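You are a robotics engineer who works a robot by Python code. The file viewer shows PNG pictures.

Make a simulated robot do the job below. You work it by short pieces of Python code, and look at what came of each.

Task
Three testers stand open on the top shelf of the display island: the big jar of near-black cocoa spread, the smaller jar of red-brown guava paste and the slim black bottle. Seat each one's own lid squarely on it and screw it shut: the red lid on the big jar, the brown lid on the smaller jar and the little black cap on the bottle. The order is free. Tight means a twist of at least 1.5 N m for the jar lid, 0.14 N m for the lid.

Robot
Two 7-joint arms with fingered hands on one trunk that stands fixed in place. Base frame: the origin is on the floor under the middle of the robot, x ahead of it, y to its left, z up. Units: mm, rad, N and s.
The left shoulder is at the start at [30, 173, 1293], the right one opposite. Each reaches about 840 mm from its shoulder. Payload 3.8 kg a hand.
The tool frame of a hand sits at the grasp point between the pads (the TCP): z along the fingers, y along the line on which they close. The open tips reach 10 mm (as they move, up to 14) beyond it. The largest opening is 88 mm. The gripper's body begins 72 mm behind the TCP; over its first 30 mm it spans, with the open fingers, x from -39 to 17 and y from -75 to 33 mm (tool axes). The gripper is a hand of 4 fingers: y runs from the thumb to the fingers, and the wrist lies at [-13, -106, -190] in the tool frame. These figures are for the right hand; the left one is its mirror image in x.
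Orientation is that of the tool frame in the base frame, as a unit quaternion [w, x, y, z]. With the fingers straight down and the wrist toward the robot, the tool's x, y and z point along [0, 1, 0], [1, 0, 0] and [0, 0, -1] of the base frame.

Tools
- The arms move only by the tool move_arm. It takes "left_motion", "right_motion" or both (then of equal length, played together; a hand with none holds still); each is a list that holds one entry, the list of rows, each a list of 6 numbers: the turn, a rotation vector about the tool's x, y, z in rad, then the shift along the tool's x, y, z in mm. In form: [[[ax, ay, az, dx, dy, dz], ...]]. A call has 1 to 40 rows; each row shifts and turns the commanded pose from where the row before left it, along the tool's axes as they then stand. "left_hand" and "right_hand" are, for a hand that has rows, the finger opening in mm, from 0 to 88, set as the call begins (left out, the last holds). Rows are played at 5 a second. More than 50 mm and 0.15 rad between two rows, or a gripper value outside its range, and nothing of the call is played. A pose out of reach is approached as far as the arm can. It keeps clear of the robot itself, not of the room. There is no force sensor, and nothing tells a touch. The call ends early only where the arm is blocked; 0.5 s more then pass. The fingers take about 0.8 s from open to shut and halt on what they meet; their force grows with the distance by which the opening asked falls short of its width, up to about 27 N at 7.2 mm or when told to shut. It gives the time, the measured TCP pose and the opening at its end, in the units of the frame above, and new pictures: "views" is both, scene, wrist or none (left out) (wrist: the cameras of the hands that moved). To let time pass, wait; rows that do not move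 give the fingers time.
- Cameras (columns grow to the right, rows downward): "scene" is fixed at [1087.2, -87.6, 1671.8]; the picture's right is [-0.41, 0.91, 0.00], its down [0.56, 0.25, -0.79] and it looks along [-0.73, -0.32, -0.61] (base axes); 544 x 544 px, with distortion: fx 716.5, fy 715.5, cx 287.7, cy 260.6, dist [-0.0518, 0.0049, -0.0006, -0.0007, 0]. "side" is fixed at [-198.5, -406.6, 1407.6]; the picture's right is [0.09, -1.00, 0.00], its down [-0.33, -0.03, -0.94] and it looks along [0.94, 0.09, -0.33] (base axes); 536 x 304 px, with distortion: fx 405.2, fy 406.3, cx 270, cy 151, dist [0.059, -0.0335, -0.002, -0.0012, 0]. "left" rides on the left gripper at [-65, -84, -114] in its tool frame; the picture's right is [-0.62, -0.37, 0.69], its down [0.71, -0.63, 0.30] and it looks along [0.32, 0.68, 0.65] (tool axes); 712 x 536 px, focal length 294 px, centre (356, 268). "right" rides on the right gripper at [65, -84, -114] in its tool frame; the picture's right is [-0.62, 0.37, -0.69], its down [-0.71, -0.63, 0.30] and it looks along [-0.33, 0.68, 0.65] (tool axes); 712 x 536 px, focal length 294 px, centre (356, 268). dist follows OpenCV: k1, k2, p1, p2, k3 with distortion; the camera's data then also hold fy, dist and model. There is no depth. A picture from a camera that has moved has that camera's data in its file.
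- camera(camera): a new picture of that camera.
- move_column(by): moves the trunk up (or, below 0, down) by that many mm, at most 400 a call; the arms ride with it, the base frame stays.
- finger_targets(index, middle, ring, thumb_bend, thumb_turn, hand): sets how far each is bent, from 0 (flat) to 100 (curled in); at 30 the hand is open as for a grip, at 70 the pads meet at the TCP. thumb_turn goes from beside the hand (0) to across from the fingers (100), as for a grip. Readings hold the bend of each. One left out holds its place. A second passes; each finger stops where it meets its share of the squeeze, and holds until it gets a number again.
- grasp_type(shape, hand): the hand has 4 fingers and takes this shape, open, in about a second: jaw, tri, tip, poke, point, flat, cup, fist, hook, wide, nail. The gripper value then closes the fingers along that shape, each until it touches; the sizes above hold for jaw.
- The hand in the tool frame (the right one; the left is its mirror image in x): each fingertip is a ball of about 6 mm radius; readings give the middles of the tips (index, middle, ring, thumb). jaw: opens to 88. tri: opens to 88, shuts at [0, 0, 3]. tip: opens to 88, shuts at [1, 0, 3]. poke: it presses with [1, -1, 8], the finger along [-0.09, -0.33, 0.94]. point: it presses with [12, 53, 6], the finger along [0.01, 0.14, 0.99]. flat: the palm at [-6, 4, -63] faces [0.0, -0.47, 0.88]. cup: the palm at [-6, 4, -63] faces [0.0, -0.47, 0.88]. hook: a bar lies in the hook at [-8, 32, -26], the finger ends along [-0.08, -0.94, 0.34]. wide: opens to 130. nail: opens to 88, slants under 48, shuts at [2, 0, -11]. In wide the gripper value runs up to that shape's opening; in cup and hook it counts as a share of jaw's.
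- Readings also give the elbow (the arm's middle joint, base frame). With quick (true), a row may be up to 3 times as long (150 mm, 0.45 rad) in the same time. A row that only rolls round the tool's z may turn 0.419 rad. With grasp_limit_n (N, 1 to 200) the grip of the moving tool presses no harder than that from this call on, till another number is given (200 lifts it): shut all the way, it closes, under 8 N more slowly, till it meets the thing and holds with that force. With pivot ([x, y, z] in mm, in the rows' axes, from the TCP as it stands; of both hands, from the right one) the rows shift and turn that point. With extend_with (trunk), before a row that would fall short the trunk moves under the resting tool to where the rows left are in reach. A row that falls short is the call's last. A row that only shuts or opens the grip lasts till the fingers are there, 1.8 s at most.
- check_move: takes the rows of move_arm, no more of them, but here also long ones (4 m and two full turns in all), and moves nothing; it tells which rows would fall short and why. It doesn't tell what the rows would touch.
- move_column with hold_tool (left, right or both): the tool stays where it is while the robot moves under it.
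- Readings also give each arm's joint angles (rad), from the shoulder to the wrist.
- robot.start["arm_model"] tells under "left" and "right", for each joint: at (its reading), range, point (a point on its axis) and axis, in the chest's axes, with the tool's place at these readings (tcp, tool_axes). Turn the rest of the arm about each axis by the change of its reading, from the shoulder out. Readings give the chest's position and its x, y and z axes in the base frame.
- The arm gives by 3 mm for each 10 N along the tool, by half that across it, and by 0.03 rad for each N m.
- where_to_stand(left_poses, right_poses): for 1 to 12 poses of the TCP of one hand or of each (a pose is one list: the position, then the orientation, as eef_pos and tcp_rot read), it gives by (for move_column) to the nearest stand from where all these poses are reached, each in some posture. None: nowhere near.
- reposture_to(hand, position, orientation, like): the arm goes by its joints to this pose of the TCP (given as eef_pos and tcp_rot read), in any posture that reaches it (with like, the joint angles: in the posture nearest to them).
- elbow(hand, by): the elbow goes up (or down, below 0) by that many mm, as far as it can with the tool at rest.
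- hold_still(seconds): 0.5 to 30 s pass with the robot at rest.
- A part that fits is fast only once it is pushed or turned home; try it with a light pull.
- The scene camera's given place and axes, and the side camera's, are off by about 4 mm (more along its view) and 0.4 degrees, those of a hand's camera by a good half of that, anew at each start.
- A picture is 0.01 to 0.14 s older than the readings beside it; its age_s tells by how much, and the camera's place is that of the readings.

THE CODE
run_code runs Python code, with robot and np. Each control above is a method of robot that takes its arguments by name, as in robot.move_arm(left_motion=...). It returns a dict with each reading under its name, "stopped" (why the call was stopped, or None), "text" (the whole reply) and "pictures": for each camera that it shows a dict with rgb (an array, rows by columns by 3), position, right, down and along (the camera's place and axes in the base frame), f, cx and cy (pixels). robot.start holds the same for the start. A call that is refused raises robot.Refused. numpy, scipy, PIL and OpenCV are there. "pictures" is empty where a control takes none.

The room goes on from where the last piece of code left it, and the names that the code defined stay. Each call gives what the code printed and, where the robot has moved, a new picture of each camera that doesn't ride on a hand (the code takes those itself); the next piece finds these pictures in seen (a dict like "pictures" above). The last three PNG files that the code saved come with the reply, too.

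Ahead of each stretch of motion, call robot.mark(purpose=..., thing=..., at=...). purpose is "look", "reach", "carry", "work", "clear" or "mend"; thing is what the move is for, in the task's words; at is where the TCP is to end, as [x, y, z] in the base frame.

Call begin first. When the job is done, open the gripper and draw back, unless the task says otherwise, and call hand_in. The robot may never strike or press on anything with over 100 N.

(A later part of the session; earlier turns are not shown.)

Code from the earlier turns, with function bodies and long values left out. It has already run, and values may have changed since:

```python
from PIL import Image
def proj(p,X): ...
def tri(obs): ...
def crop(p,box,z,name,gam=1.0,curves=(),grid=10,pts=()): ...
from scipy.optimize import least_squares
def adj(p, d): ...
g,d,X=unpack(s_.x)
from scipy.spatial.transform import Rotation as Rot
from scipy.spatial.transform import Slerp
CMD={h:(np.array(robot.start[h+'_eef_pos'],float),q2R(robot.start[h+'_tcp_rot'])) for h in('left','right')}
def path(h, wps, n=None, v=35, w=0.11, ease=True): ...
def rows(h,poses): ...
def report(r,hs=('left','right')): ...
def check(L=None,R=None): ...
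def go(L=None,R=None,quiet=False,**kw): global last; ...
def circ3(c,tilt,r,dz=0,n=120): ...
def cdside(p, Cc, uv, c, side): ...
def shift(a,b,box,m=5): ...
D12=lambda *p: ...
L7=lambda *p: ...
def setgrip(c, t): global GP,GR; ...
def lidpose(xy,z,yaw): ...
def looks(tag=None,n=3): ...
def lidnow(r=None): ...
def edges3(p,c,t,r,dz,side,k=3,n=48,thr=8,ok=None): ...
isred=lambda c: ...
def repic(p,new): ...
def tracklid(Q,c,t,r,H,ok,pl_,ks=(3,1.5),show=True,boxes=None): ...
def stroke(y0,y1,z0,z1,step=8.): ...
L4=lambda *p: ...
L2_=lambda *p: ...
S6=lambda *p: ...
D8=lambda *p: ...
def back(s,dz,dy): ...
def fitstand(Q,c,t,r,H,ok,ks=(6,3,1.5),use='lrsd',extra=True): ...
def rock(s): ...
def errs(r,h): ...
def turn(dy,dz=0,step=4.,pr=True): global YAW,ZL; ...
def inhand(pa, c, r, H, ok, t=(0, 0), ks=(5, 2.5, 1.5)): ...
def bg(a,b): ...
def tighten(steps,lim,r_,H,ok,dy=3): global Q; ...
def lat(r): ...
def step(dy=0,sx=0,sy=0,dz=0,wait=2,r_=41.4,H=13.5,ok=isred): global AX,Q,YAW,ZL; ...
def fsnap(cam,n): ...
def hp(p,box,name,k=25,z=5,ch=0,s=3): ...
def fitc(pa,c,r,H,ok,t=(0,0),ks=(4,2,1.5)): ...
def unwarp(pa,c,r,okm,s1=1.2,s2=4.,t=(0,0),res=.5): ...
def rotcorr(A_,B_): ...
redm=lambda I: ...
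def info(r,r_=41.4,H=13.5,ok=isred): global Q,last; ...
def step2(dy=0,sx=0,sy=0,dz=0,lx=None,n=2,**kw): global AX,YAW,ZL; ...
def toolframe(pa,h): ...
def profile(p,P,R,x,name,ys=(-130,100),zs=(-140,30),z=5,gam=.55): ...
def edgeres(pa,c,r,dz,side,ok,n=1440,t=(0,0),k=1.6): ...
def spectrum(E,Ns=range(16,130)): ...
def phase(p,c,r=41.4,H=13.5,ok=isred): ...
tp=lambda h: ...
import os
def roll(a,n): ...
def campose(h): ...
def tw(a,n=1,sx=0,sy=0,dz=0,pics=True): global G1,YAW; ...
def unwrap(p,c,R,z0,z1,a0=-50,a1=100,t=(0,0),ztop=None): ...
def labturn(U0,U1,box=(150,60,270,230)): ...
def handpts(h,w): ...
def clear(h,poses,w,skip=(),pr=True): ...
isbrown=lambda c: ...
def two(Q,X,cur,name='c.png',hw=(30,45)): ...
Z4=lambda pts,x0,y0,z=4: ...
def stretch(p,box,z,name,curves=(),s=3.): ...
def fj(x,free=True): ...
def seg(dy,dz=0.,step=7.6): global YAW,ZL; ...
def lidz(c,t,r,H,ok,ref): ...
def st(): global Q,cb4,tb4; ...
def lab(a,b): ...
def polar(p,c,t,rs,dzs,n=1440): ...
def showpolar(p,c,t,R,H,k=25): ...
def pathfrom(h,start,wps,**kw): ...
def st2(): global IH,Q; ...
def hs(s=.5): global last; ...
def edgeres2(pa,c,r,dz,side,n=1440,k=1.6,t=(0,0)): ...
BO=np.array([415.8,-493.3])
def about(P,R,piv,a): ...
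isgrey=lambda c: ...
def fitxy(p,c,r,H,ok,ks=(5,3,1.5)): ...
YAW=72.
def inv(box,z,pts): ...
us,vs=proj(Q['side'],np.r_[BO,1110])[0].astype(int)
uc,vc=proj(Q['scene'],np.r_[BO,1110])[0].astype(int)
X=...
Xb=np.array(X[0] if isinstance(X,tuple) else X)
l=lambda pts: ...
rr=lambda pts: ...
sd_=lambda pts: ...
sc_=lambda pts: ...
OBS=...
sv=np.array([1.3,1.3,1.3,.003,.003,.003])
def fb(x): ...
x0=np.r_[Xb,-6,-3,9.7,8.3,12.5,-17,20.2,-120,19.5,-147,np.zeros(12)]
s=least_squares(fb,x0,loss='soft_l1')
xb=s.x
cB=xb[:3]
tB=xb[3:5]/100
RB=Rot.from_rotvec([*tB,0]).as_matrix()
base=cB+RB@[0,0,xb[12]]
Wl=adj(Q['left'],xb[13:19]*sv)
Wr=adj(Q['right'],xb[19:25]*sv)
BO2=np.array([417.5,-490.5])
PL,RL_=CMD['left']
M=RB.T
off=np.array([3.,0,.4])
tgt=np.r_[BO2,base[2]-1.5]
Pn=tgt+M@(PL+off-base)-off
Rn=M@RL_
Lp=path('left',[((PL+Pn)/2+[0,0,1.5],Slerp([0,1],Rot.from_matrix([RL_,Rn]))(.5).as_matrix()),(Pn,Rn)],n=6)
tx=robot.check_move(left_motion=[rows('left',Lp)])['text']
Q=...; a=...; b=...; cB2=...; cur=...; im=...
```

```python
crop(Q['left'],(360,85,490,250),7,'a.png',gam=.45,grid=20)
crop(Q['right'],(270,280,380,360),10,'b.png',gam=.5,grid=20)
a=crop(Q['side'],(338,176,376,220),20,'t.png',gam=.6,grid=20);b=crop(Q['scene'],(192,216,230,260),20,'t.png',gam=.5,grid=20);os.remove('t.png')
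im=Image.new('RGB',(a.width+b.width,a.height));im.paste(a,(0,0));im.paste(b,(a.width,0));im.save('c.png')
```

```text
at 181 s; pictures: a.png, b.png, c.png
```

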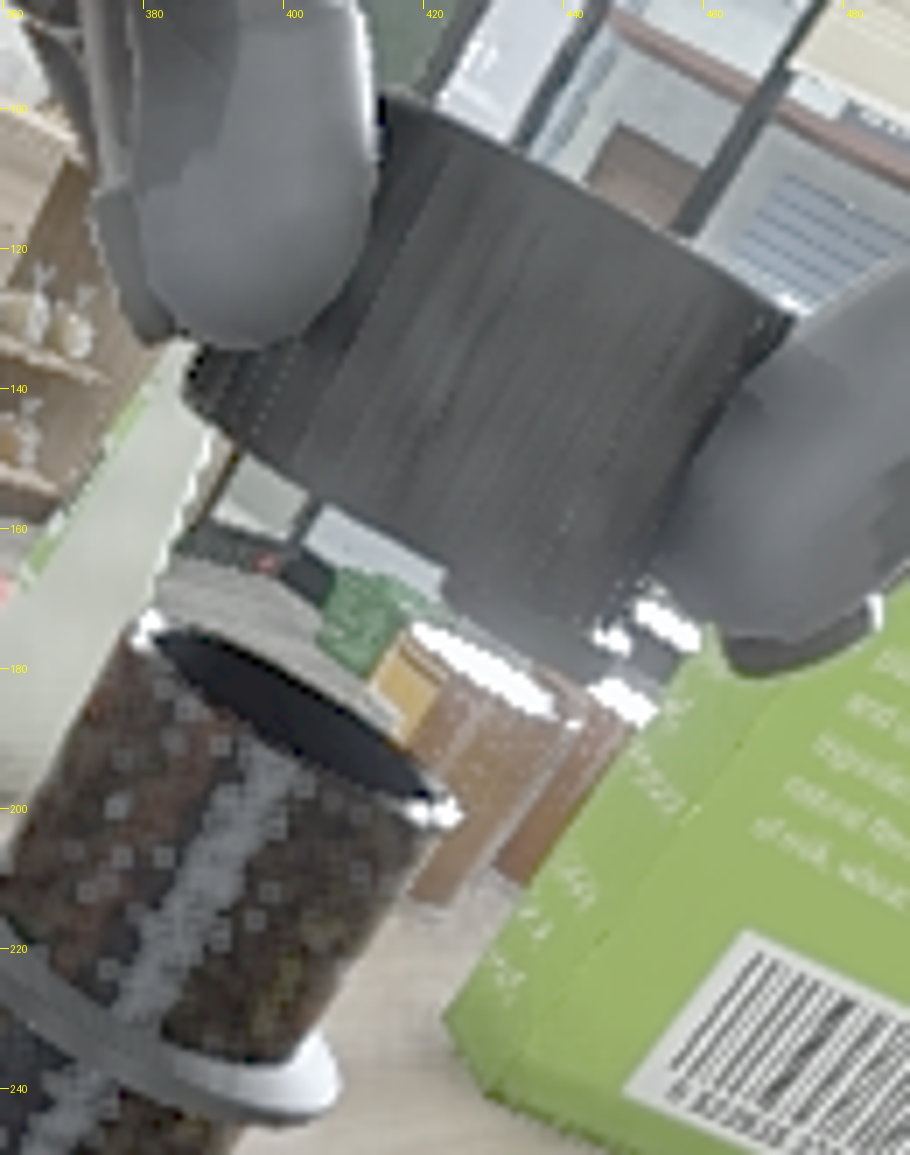

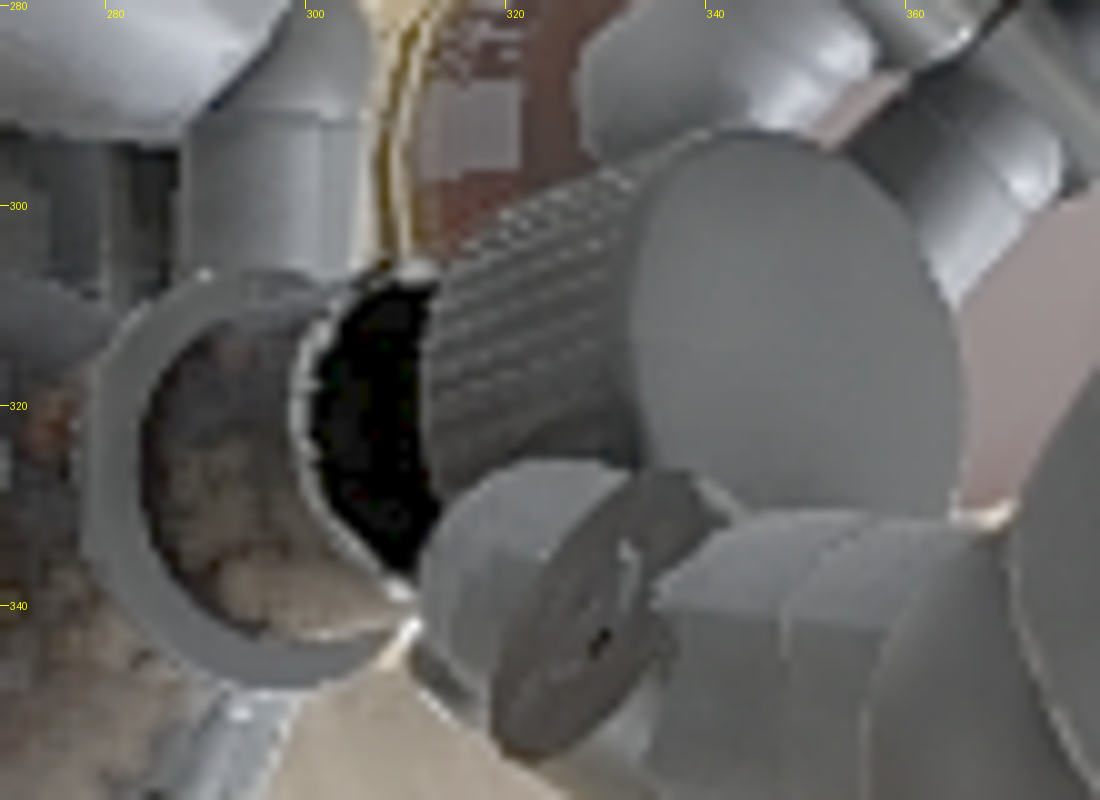

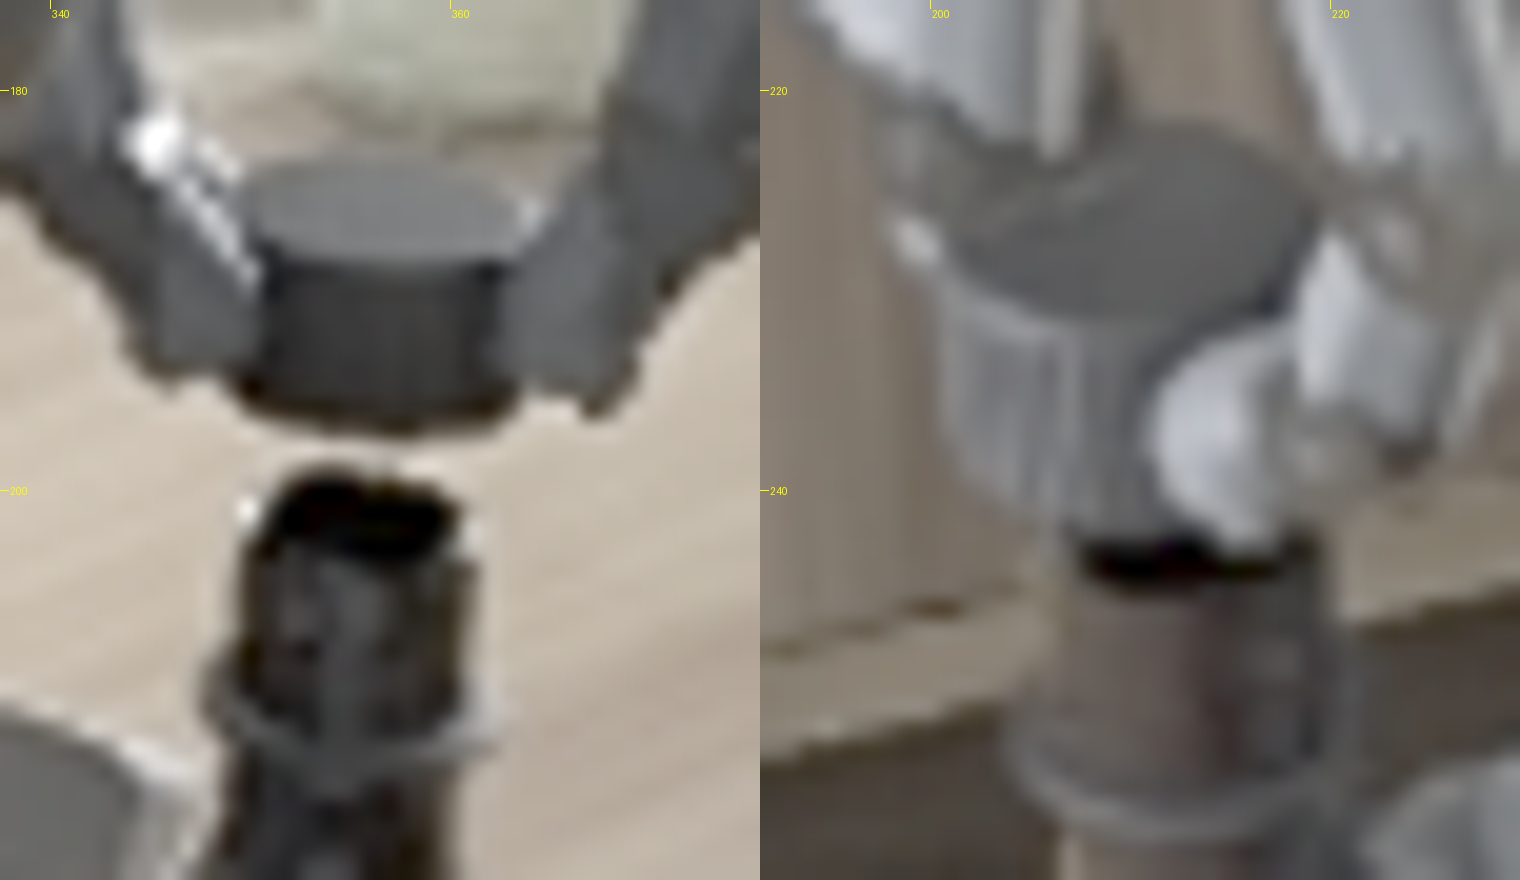

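```python
l7=lambda p:inv((360,85),7,p);r10=lambda p:inv((270,280),10,p);s20=lambda p:inv((338,176),20,p);c20=lambda p:inv((192,216),20,[(x-760,y) for x,y in p])
l3=lambda p:inv((210,100),3,p);r6=lambda p:inv((190,260),6,p);s9=lambda p:inv((325,175),9,p);c9=lambda p:inv((180,213),9,[(x-540,y) for x,y in p])
OB_=[('left','rim','end',l7([(135,618),(462,818)]),1.),
('left','in',None,l7([(160,628),(230,640),(320,690),(400,750),(440,797),(380,795),(300,760),(220,700)]),.8),
('left','col','end',np.r_[l3([(418,335)]),l7([(342,1095)])],1.),
('left','col','near',l7([(60,1050),(180,1105),(280,1124)]),1.5),
('left','band','near',l3([(131,810),(150,860),(195,902),(250,921),(300,912),(335,880)]),.8),
('right','in','near',r10([(350,312),(322,360),(314,420),(325,490),(360,545),(400,578)]),.7),
('right','col',None,r10([(205,272),(130,320),(88,400),(80,480),(105,570),(165,650),(230,685),(300,690),(360,675)]),.6),
('right','band','near',r6([(100,450),(78,500),(80,570),(110,630),(160,668),(200,680)]),.6),
('side','in',None,s20([(265,515),(460,525),(360,478),(360,562)]),.4),
('side','col','end',s20([(200,690),(505,718)]),.4),
('side','band','near',s9([(140,800),(180,828),(250,848),(310,842)]),.4),
('scene','col','near',c20([(1003,745),(1040,800),(1110,835),(1190,842),(1280,812),(1345,750)]),.5),
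('scene','in','near',c20([(1085,570),(1160,597),(1250,585)]),.5),
('scene','band','near',c9([(765,870),(790,897),(825,913)]),.5)]
OC_=[('left','top','near',l7([(440,105),(520,148),(600,192),(690,243),(770,300)]),.7),
('left','bot',None,l7([(185,400),(240,448),(320,500),(440,568),(520,612),(570,630)]),.9),
('left','bot','end',l7([(180,392)]),1.),('left','top','end',l7([(797,320)]),1.),
('right','top','far',r10([(720,130),(790,133),(850,160),(905,220),(945,300),(965,390),(962,470)]),.6),
('right','bot','near',r10([(455,258),(428,310),(420,380),(428,450),(442,500)]),.6),
('side','top','far',s20([(290,168),(390,158),(490,180)]),.4),('side','bot','near',s20([(232,392),(290,425),(390,437),(480,428),(520,402)]),.4),
('scene','top','far',c20([(1120,125),(1190,122),(1270,150),(1315,195)]),.5),('scene','bot','near',c20([(945,450),(990,500),(1060,527),(1150,538)]),.5),('scene','top','near',c20([(940,270),(1000,315),(1100,330)]),.7)]
def resid(p,c_,t_,rad,dz,s_,uv):
    if s_=='end':
        Cc=circ3(c_,t_,rad,dz,360);dv=c_-p['position'];side=np.cross(dv,[0,0,1.]);side/=np.linalg.norm(side)
        ang=((Cc-p['position'])@side)/((Cc-p['position'])[:,:2]@dv[:2]);e=proj(p,Cc[[ang.argmin(),ang.argmax()]])
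        return np.concatenate([e[np.argmin(np.linalg.norm(e-q,axis=1))]-q for q in uv])
    return cdside(p,circ3(c_,t_,rad,dz),uv,None,s_)
def fb2(x):
    D={'rim':(xb[5],0),'in':(xb[6],0),'col':(xb[7],xb[8]),'band':(xb[9],xb[10])};DC={'top':(x[22]-.3,0),'bot':(x[22],-x[23])}
    V_={'left':adj(Q['left'],x[10:16]*sv),'right':adj(Q['right'],x[16:22]*sv),'side':Q['side'],'scene':Q['scene']}
    r=[resid(V_[k],x[:3],x[3:5]/100,*D[n],s_,uv)/sg for k,n,s_,uv,sg in OB_]+[resid(V_[k],x[5:8],x[8:10]/100,*DC[n],s_,uv)/sg for k,n,s_,uv,sg in OC_]
    return np.concatenate(r+[x[10:22],[(x[22]-12.5)/.3,(x[23]-15)/.5]])
s=least_squares(fb2,np.r_[cB2,0,0,415.5,-492.5,1135,0,0,xb[13:25],12.5,15],loss='soft_l1');x2=s.x;sg=np.sqrt(np.diag(np.linalg.inv(s.jac.T@s.jac)))
print('bottle',x2[:3].round(1),np.degrees(x2[3:5]/100).round(1),'cap',x2[5:8].round(1),np.degrees(x2[8:10]/100).round(1),x2[10:].round(1),np.abs(s.fun).mean(),sg[:10].round(2))
Wl=adj(Q['left'],x2[10:16]*sv);Wr=adj(Q['right'],x2[16:22]*sv)
cur=[circ3(x2[:3],x2[3:5]/100,xb[5],0),circ3(x2[:3],x2[3:5]/100,xb[7],xb[8]),circ3(x2[5:8],x2[8:10]/100,x2[22]-.3,0),circ3(x2[5:8],x2[8:10]/100,x2[22],-x2[23])]
crop(Wl,(340,85,490,250),6,'a.png',gam=.45,grid=20,curves=cur);crop(Wr,(270,280,380,360),9,'b.png',gam=.5,grid=20,curves=cur)
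P,R=toolframe(Wr,'right');print('cap in tool',R.T@(x2[5:8]-P),CMD['right'][0])
```

```text
bottle [ 416.4 -491.7 1109.7] [0.3 0.7] cap [ 420.4 -491.4 1135.9] [-0.8  1.7] [ 0.9  0.6  1.  -1.1 -0.1  0.   2.2  0.7  0.2 -0.4  0.3 -0.2 12.5 15.9] 0.5573591885519127 [0.3  0.28 0.21 0.3  0.37 0.32 0.31 0.25 1.04 1.54]
cap in tool [-1.312  0.47  -4.949] [ 415.893 -493.015 1129.6  ]
at 181 s; pictures: a.png, b.png
```

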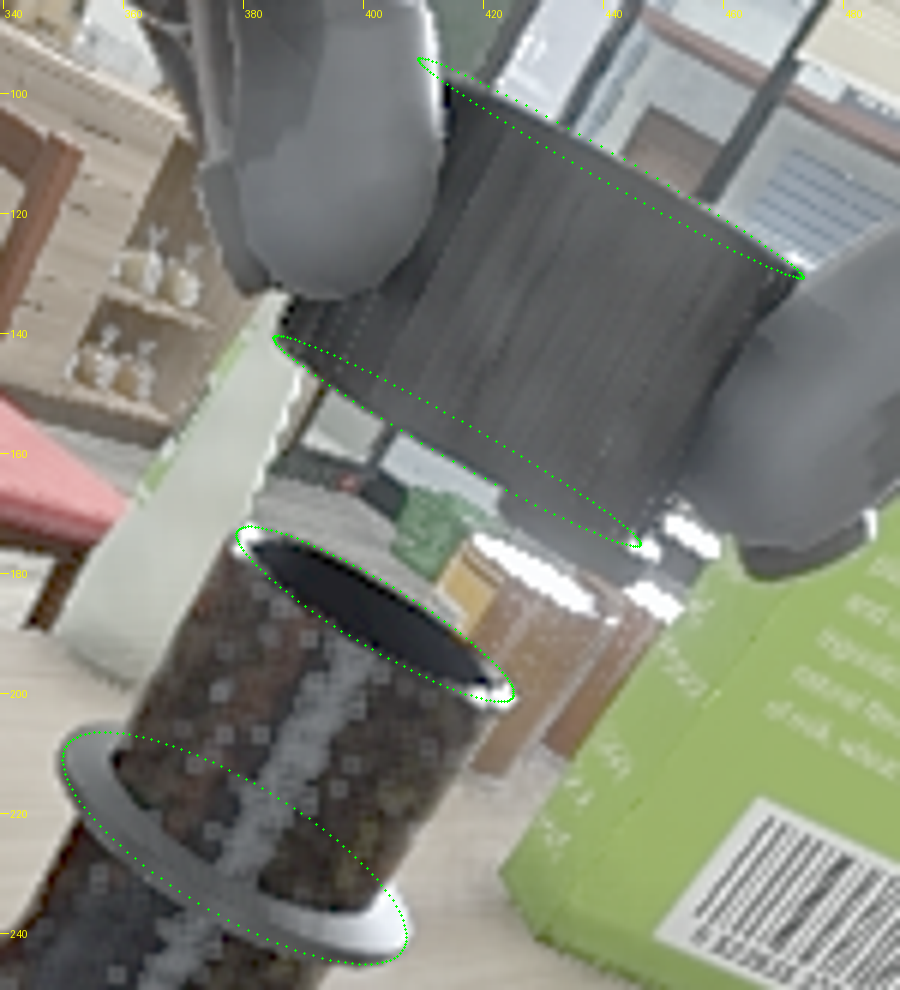

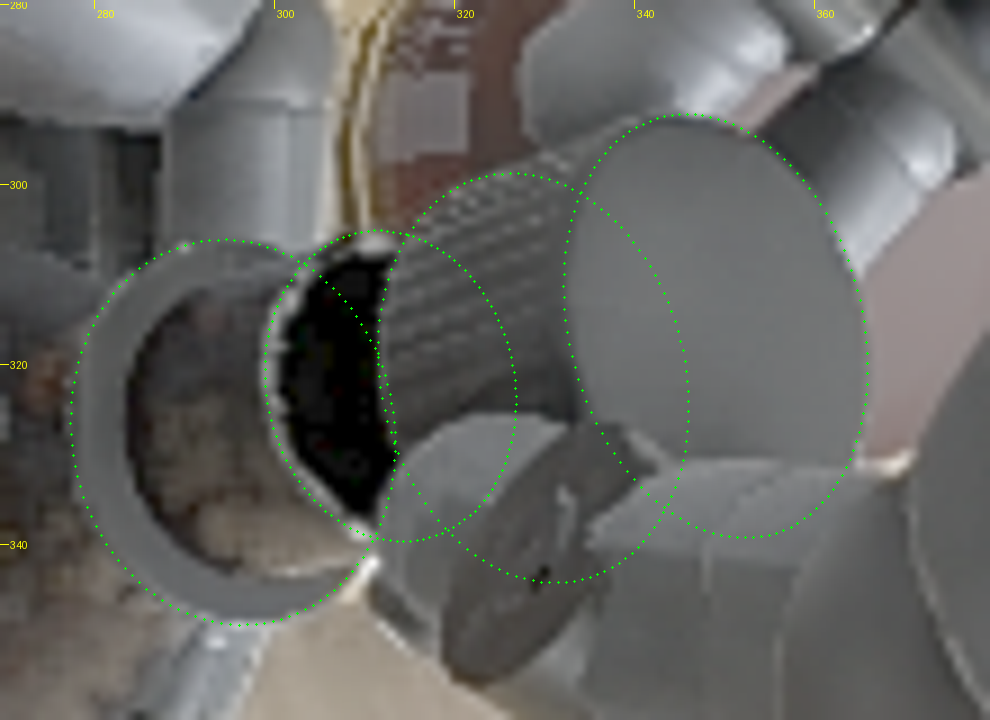

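```python
PR,RR=CMD['right'];Pn=PR+[-3.4,-.1,-8.6]
GP=np.array([-.8,.2,-4.9]);AX=(Pn+RR@GP)[:2];ZL=(Pn+RR@GP)[2];print(AX,ZL)
robot.mark(purpose='carry',thing='black cap',at=[float(x) for x in Pn-[0,0,12]])
r=go(R=[(PR+[-2.5,-.1,-4],RR),(Pn,RR)])
Qk=Q;Q={k:adj(fsnap(k,12),d[k]) for k in('left','right','scene','side')}
Wl2=dict(Wl);Wl2['rgb']=Q['left']['rgb']
ck=x2[5:8]+[-3.4,-.1,-8.6];tk=x2[8:10]/100
cur=[circ3(x2[:3],x2[3:5]/100,xb[7],xb[8]),circ3(ck,tk,12.2,0),circ3(ck,tk,12.5,-15.9)]
crop(Wl2,(340,105,490,250),6,'a.png',gam=.45,grid=20,curves=cur)
crop(Q['right'],(270,280,380,360),9,'b.png',gam=.5,grid=20)
a=crop(Q['side'],(338,176,376,220),20,'t.png',gam=.6,grid=20,curves=cur);b=crop(Q['scene'],(192,216,230,260),20,'t.png',gam=.5,grid=20,curves=cur);os.remove('t.png')
im=Image.new('RGB',(a.width+b.width,a.height));im.paste(a,(0,0));im.paste(b,(a.width,0));im.save('c.png')
print('collar in right',shift(Qk['right'],Q['right'],(275,310,296,345),m=16),'bottle in left',shift(Qk['left'],Q['left'],(345,205,410,250)))
Pt,Rt=toolframe(Wr,'right');Wr2=dict(Wr);Wr2['position']=Wr['position']+[-3.4,-.1,-8.6];X=circ3(x2[:3],x2[3:5]/100,xb[7],xb[8],72);dd=proj(Wr2,X)-proj(Wr,X);j=np.argmin(proj(Wr,X)[:,0]);print('expected',dd[j])
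```

```text
[ 413.315 -493.172] 1125.9
t 181.7 stopped None
right [ 412.9 -493.2 1121.4] err [ 0.4 -0.1  0.4] [0.003 0.004 0.001] yaw 72.1 w 19.8 tips [[6.3, 13.7, 2.8], [-6.5, 16.0, 2.8], [-20.8, -4.2, -54.7], [1.2, -15.3, 1.8]]
collar in right (array([11.25 , -0.625]), 0.88) bottle in left (array([0.125, 0.5  ]), 0.99)
expected [13.047 -0.556]
at 182 s; pictures: scene, side, a.png, b.png, c.png
```

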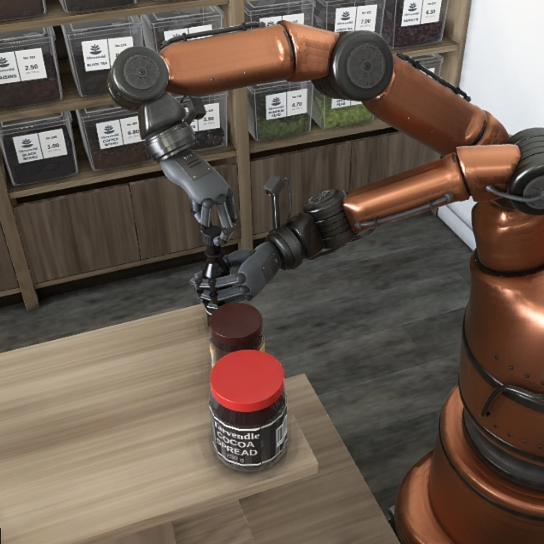

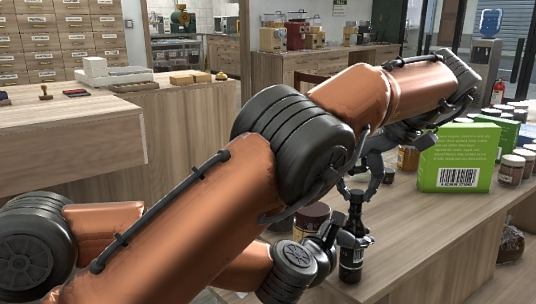

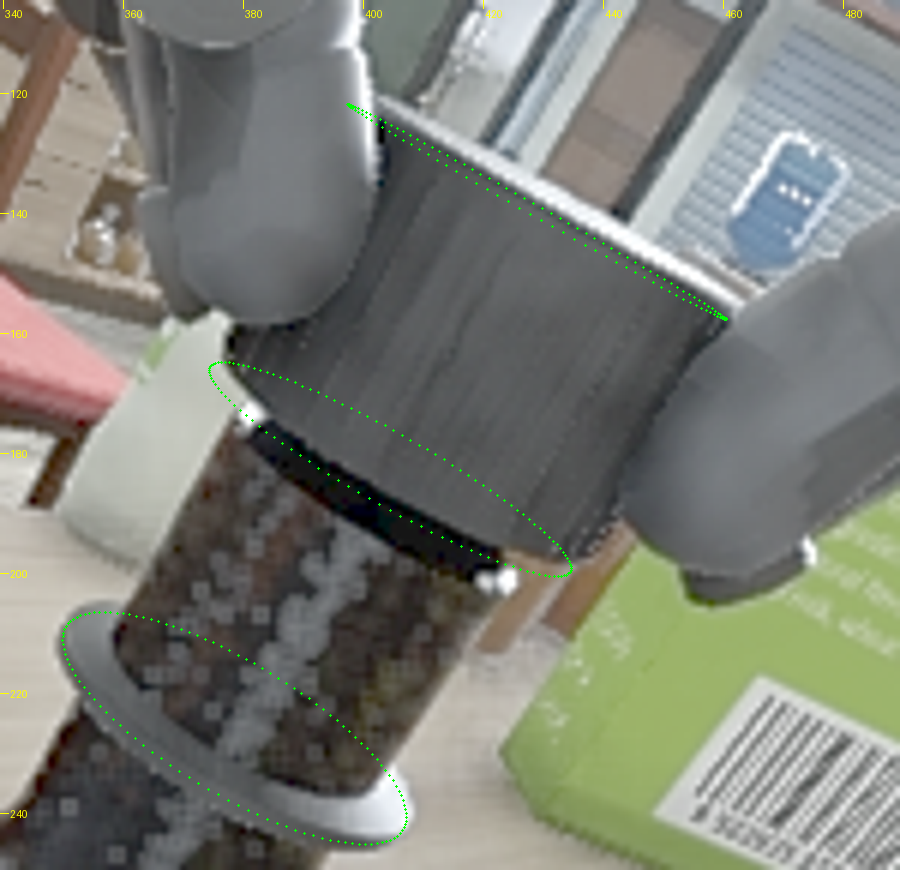

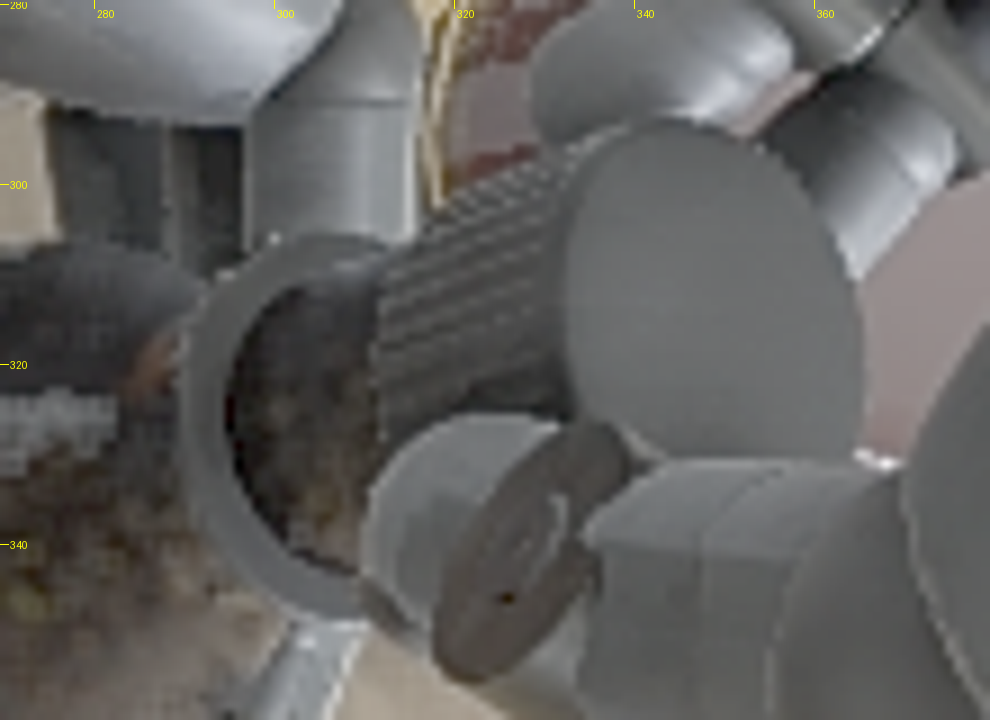

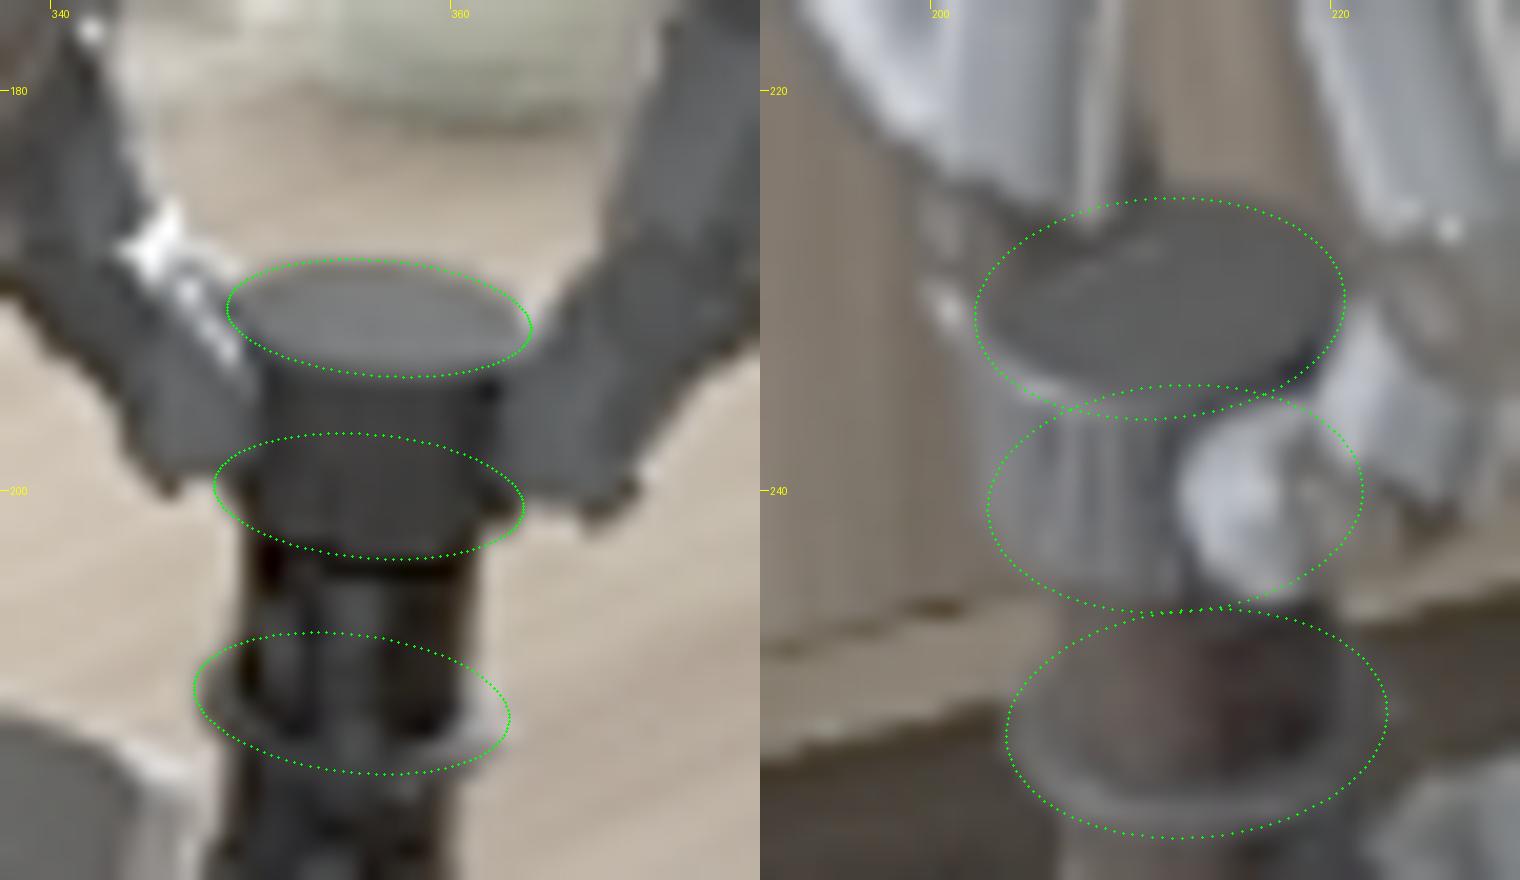

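```python
Z0=ZL;AX=AX+[-.2,0];ZL=Z0-15.3
Rp=[lidpose(AX,z,YAW) for z in(Z0-3,Z0-7,Z0-11,Z0-14,ZL)]
robot.mark(purpose='carry',thing='black cap',at=[float(x) for x in Rp[-1][0]])
r=go(R=Rp);report(r,['left']);print(campose('left'),campose('right'))
Qk2=Q;Q={k:adj(fsnap(k,12),d[k]) for k in('left','right','scene','side')}
Wl2=dict(Wl);Wl2['rgb']=Q['left']['rgb']
ck=np.r_[x2[:2],1113.5];cur=[circ3(x2[:3],x2[3:5]/100,xb[7],xb[8]),circ3(ck,x2[3:5]/100,12.2,0),circ3(ck,x2[3:5]/100,12.5,-15.9)]
crop(Wl2,(320,125,470,270),6,'a.png',gam=.45,grid=20,curves=cur)
crop(Q['right'],(270,280,380,360),9,'b.png',gam=.5,grid=20)
a=crop(Q['side'],(338,176,376,220),20,'t.png',gam=.6,grid=20,curves=cur);b=crop(Q['scene'],(192,216,230,260),20,'t.png',gam=.5,grid=20,curves=cur);os.remove('t.png')
im=Image.new('RGB',(a.width+b.width,a.height));im.paste(a,(0,0));im.paste(b,(a.width,0));im.save('c.png')
print('bottle in left',shift(Qk['left'],Q['left'],(320,245,385,300)),'cap in right',shift(Qk2['right'],Q['right'],(335,292,368,325)))
```

```text
t 182.9 stopped None
right [ 411.3 -493.  1109.2] err [-1.   0.1  3.5] [ 0.002 -0.     0.003] yaw 72.2 w 20.1 tips [[6.3, 13.7, 2.8], [-6.7, 15.1, 2.1], [-20.8, -4.2, -54.7], [1.4, -15.9, 1.4]]
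t 182.9 stopped None
left [ 422.5 -517.2 1040.7] err [2.3 0.2 1.6] [0.    0.    0.001] yaw 22.1 w 16.1 tips [[-6.2, 11.3, 2.1], [8.7, 6.5, 0.9], [23.0, 14.8, 0.2], [2.4, -9.2, 0.2]]
(array([2.9, 1.1, 0.1]), array([-0.002,  0.001,  0.003])) (array([0.1, 0.8, 2.6]), array([ 0.002, -0.002,  0.001]))
bottle in left (array([0.25, 0.  ]), 0.96) cap in right (array([ 1.125, -0.5  ]), 0.96)
at 183 s; pictures: scene, side, a.png, b.png, c.png
```

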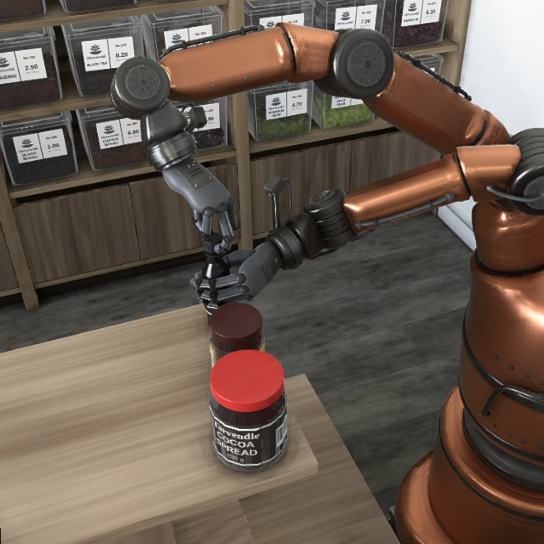

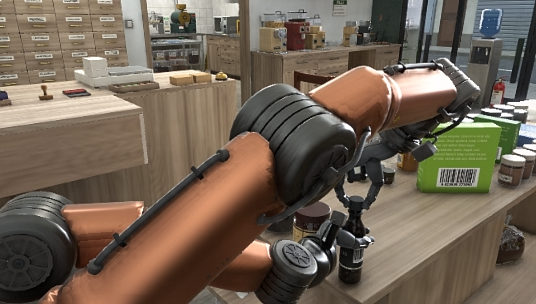

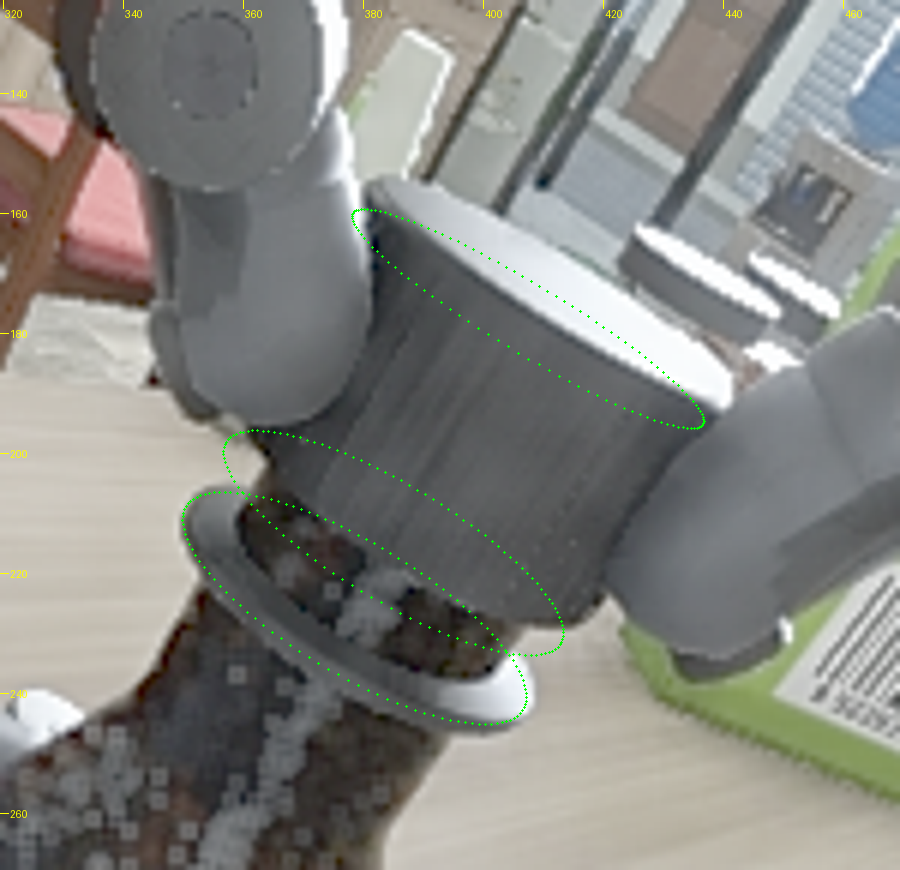

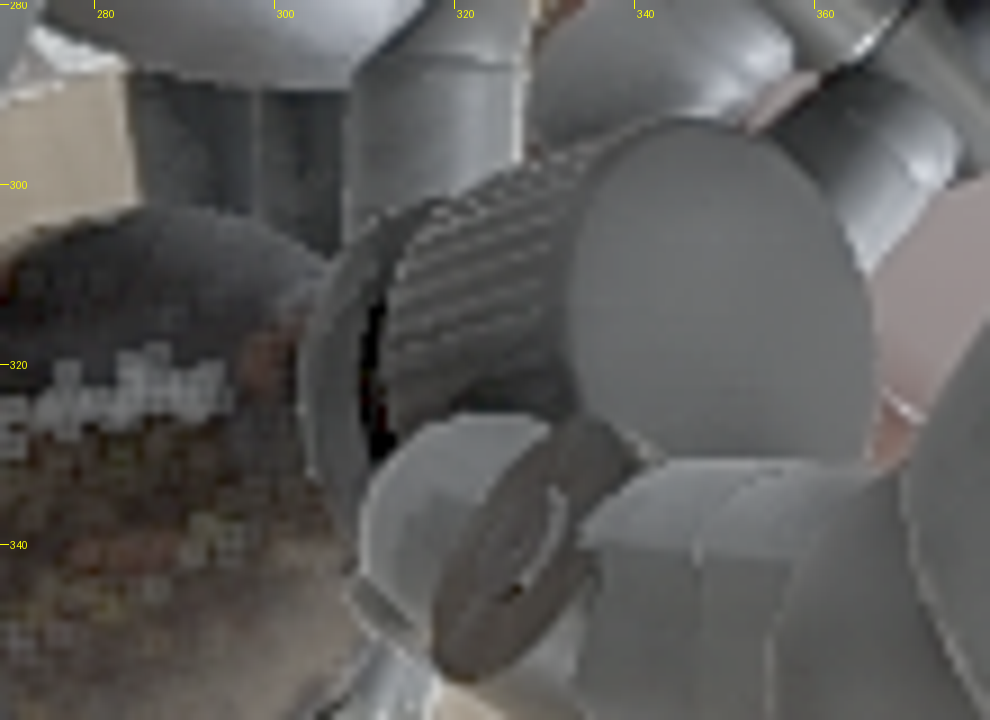

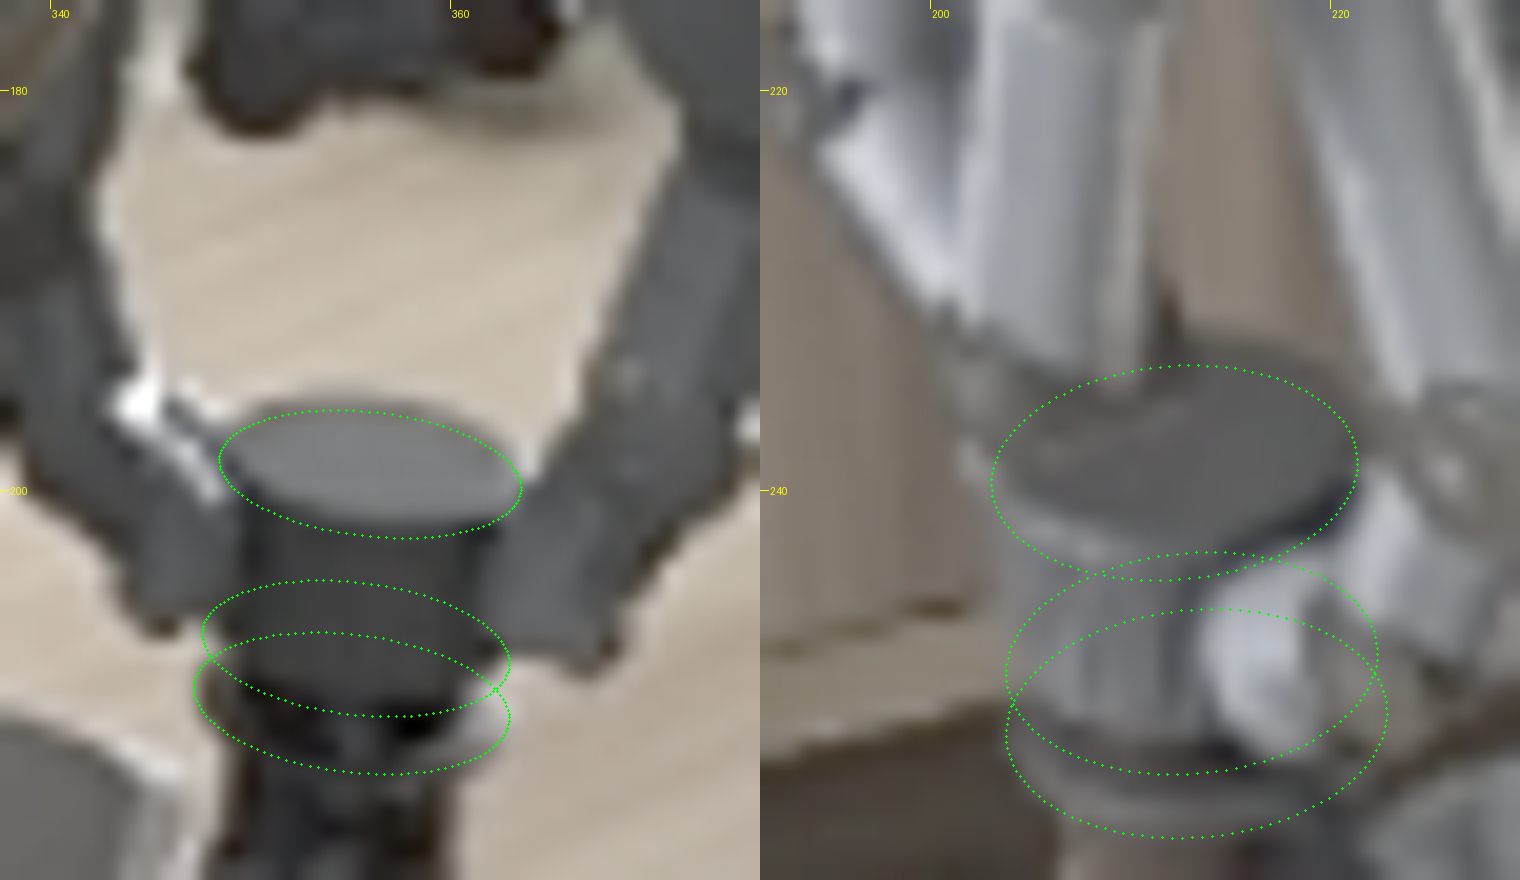

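```python
QC0=Q;CS=[Q['left']['rgb']]
def capinfo():
    global Q
    Q={k:adj(fsnap(k,6),d[k]) for k in('left','right')}
    CS.append(Q['left']['rgb'])
    print('    bottle',shift(QC0['left'],Q['left'],(320,245,385,300)),'bg',shift(QC0['left'],Q['left'],(480,240,600,330),m=8),'cap in right',shift(QC0['right'],Q['right'],(335,292,368,325),m=12))
def strip(ims,box=(335,135,460,260),z=3,name='a.png',per=4):
    t=[np.array(Image.fromarray((255*(i/255.)**.45).astype(np.uint8)).crop(box).resize(((box[2]-box[0])*z,(box[3]-box[1])*z),Image.BICUBIC)) for i in ims]
    while len(t)%per and len(t)>per:t.append(t[0]*0)
    Image.fromarray(np.vstack([np.hstack(t[i:i+per]) for i in range(0,len(t),per)])).save(name)
robot.mark(purpose='work',thing='black cap',at=[float(x) for x in lidpose(AX,ZL-1.3,-140)[0]])
for i in range(4):
    r,tr,tl=seg(53,-.33,step=8.);capinfo()
    if r['stopped'] or tr>.009 or np.abs(errs(r,'right')[0]).max()>6 or abs(r['right_fingertips'][3][0])>5:break
strip(CS)
```

```text
t 184.5 yaw 19 R [-0.8  2.7  3.9] [ 0.004 -0.005  0.009] L [2.5 0.4 0.9] [0.    0.    0.001] 
    Rt [[6.8, 13.2, 2.1], [-6.7, 15.1, 2.1], [-20.8, -4.2, -54.7], [0.6, -15.7, 2.3]]
    bottle (array([0.   , 0.125]), 0.97) bg (array([-0.125,  0.125]), 0.99) cap in right (array([0.75 , 3.125]), 0.75)
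at 185 s; pictures: scene, side, a.png
```

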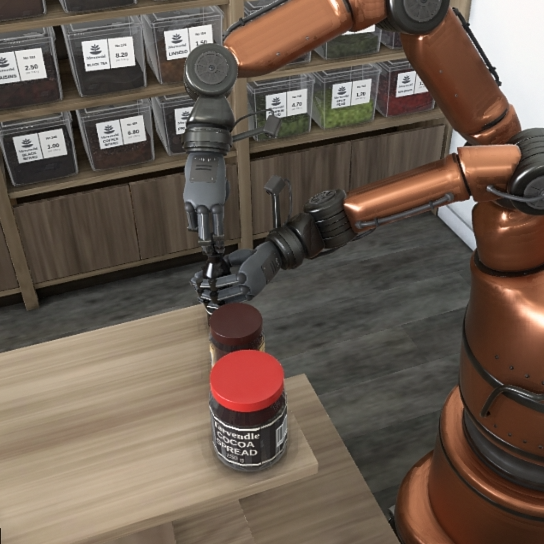

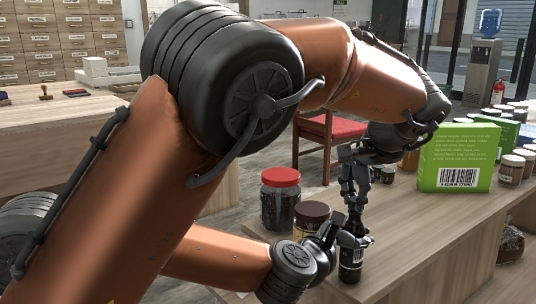

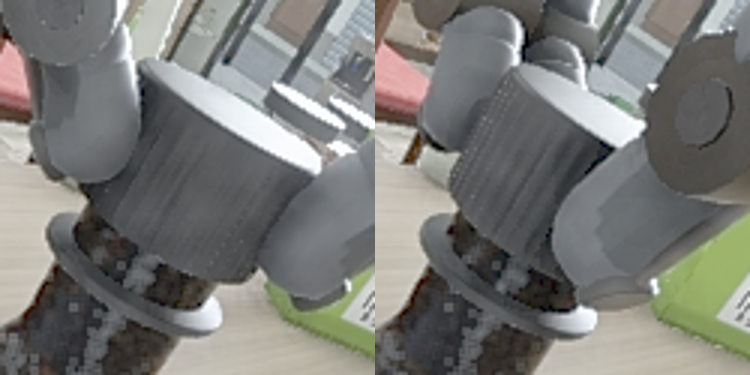

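```python
import inspect
capinfo()
strip(CS)
Image.fromarray(np.hstack([Q['left']['rgb'],Q['right']['rgb']])).save('b.png')
s=fsnap('scene',6);t=fsnap('side',6)
Image.fromarray(s['rgb']).resize((1088,1088),Image.BICUBIC).save('c.png')
print(len(CS))
```

```text
bottle (array([0.   , 0.125]), 0.97) bg (array([-0.125,  0.125]), 0.99) cap in right (array([0.75 , 3.125]), 0.75)
3
at 185 s; pictures: a.png, b.png, c.png
```

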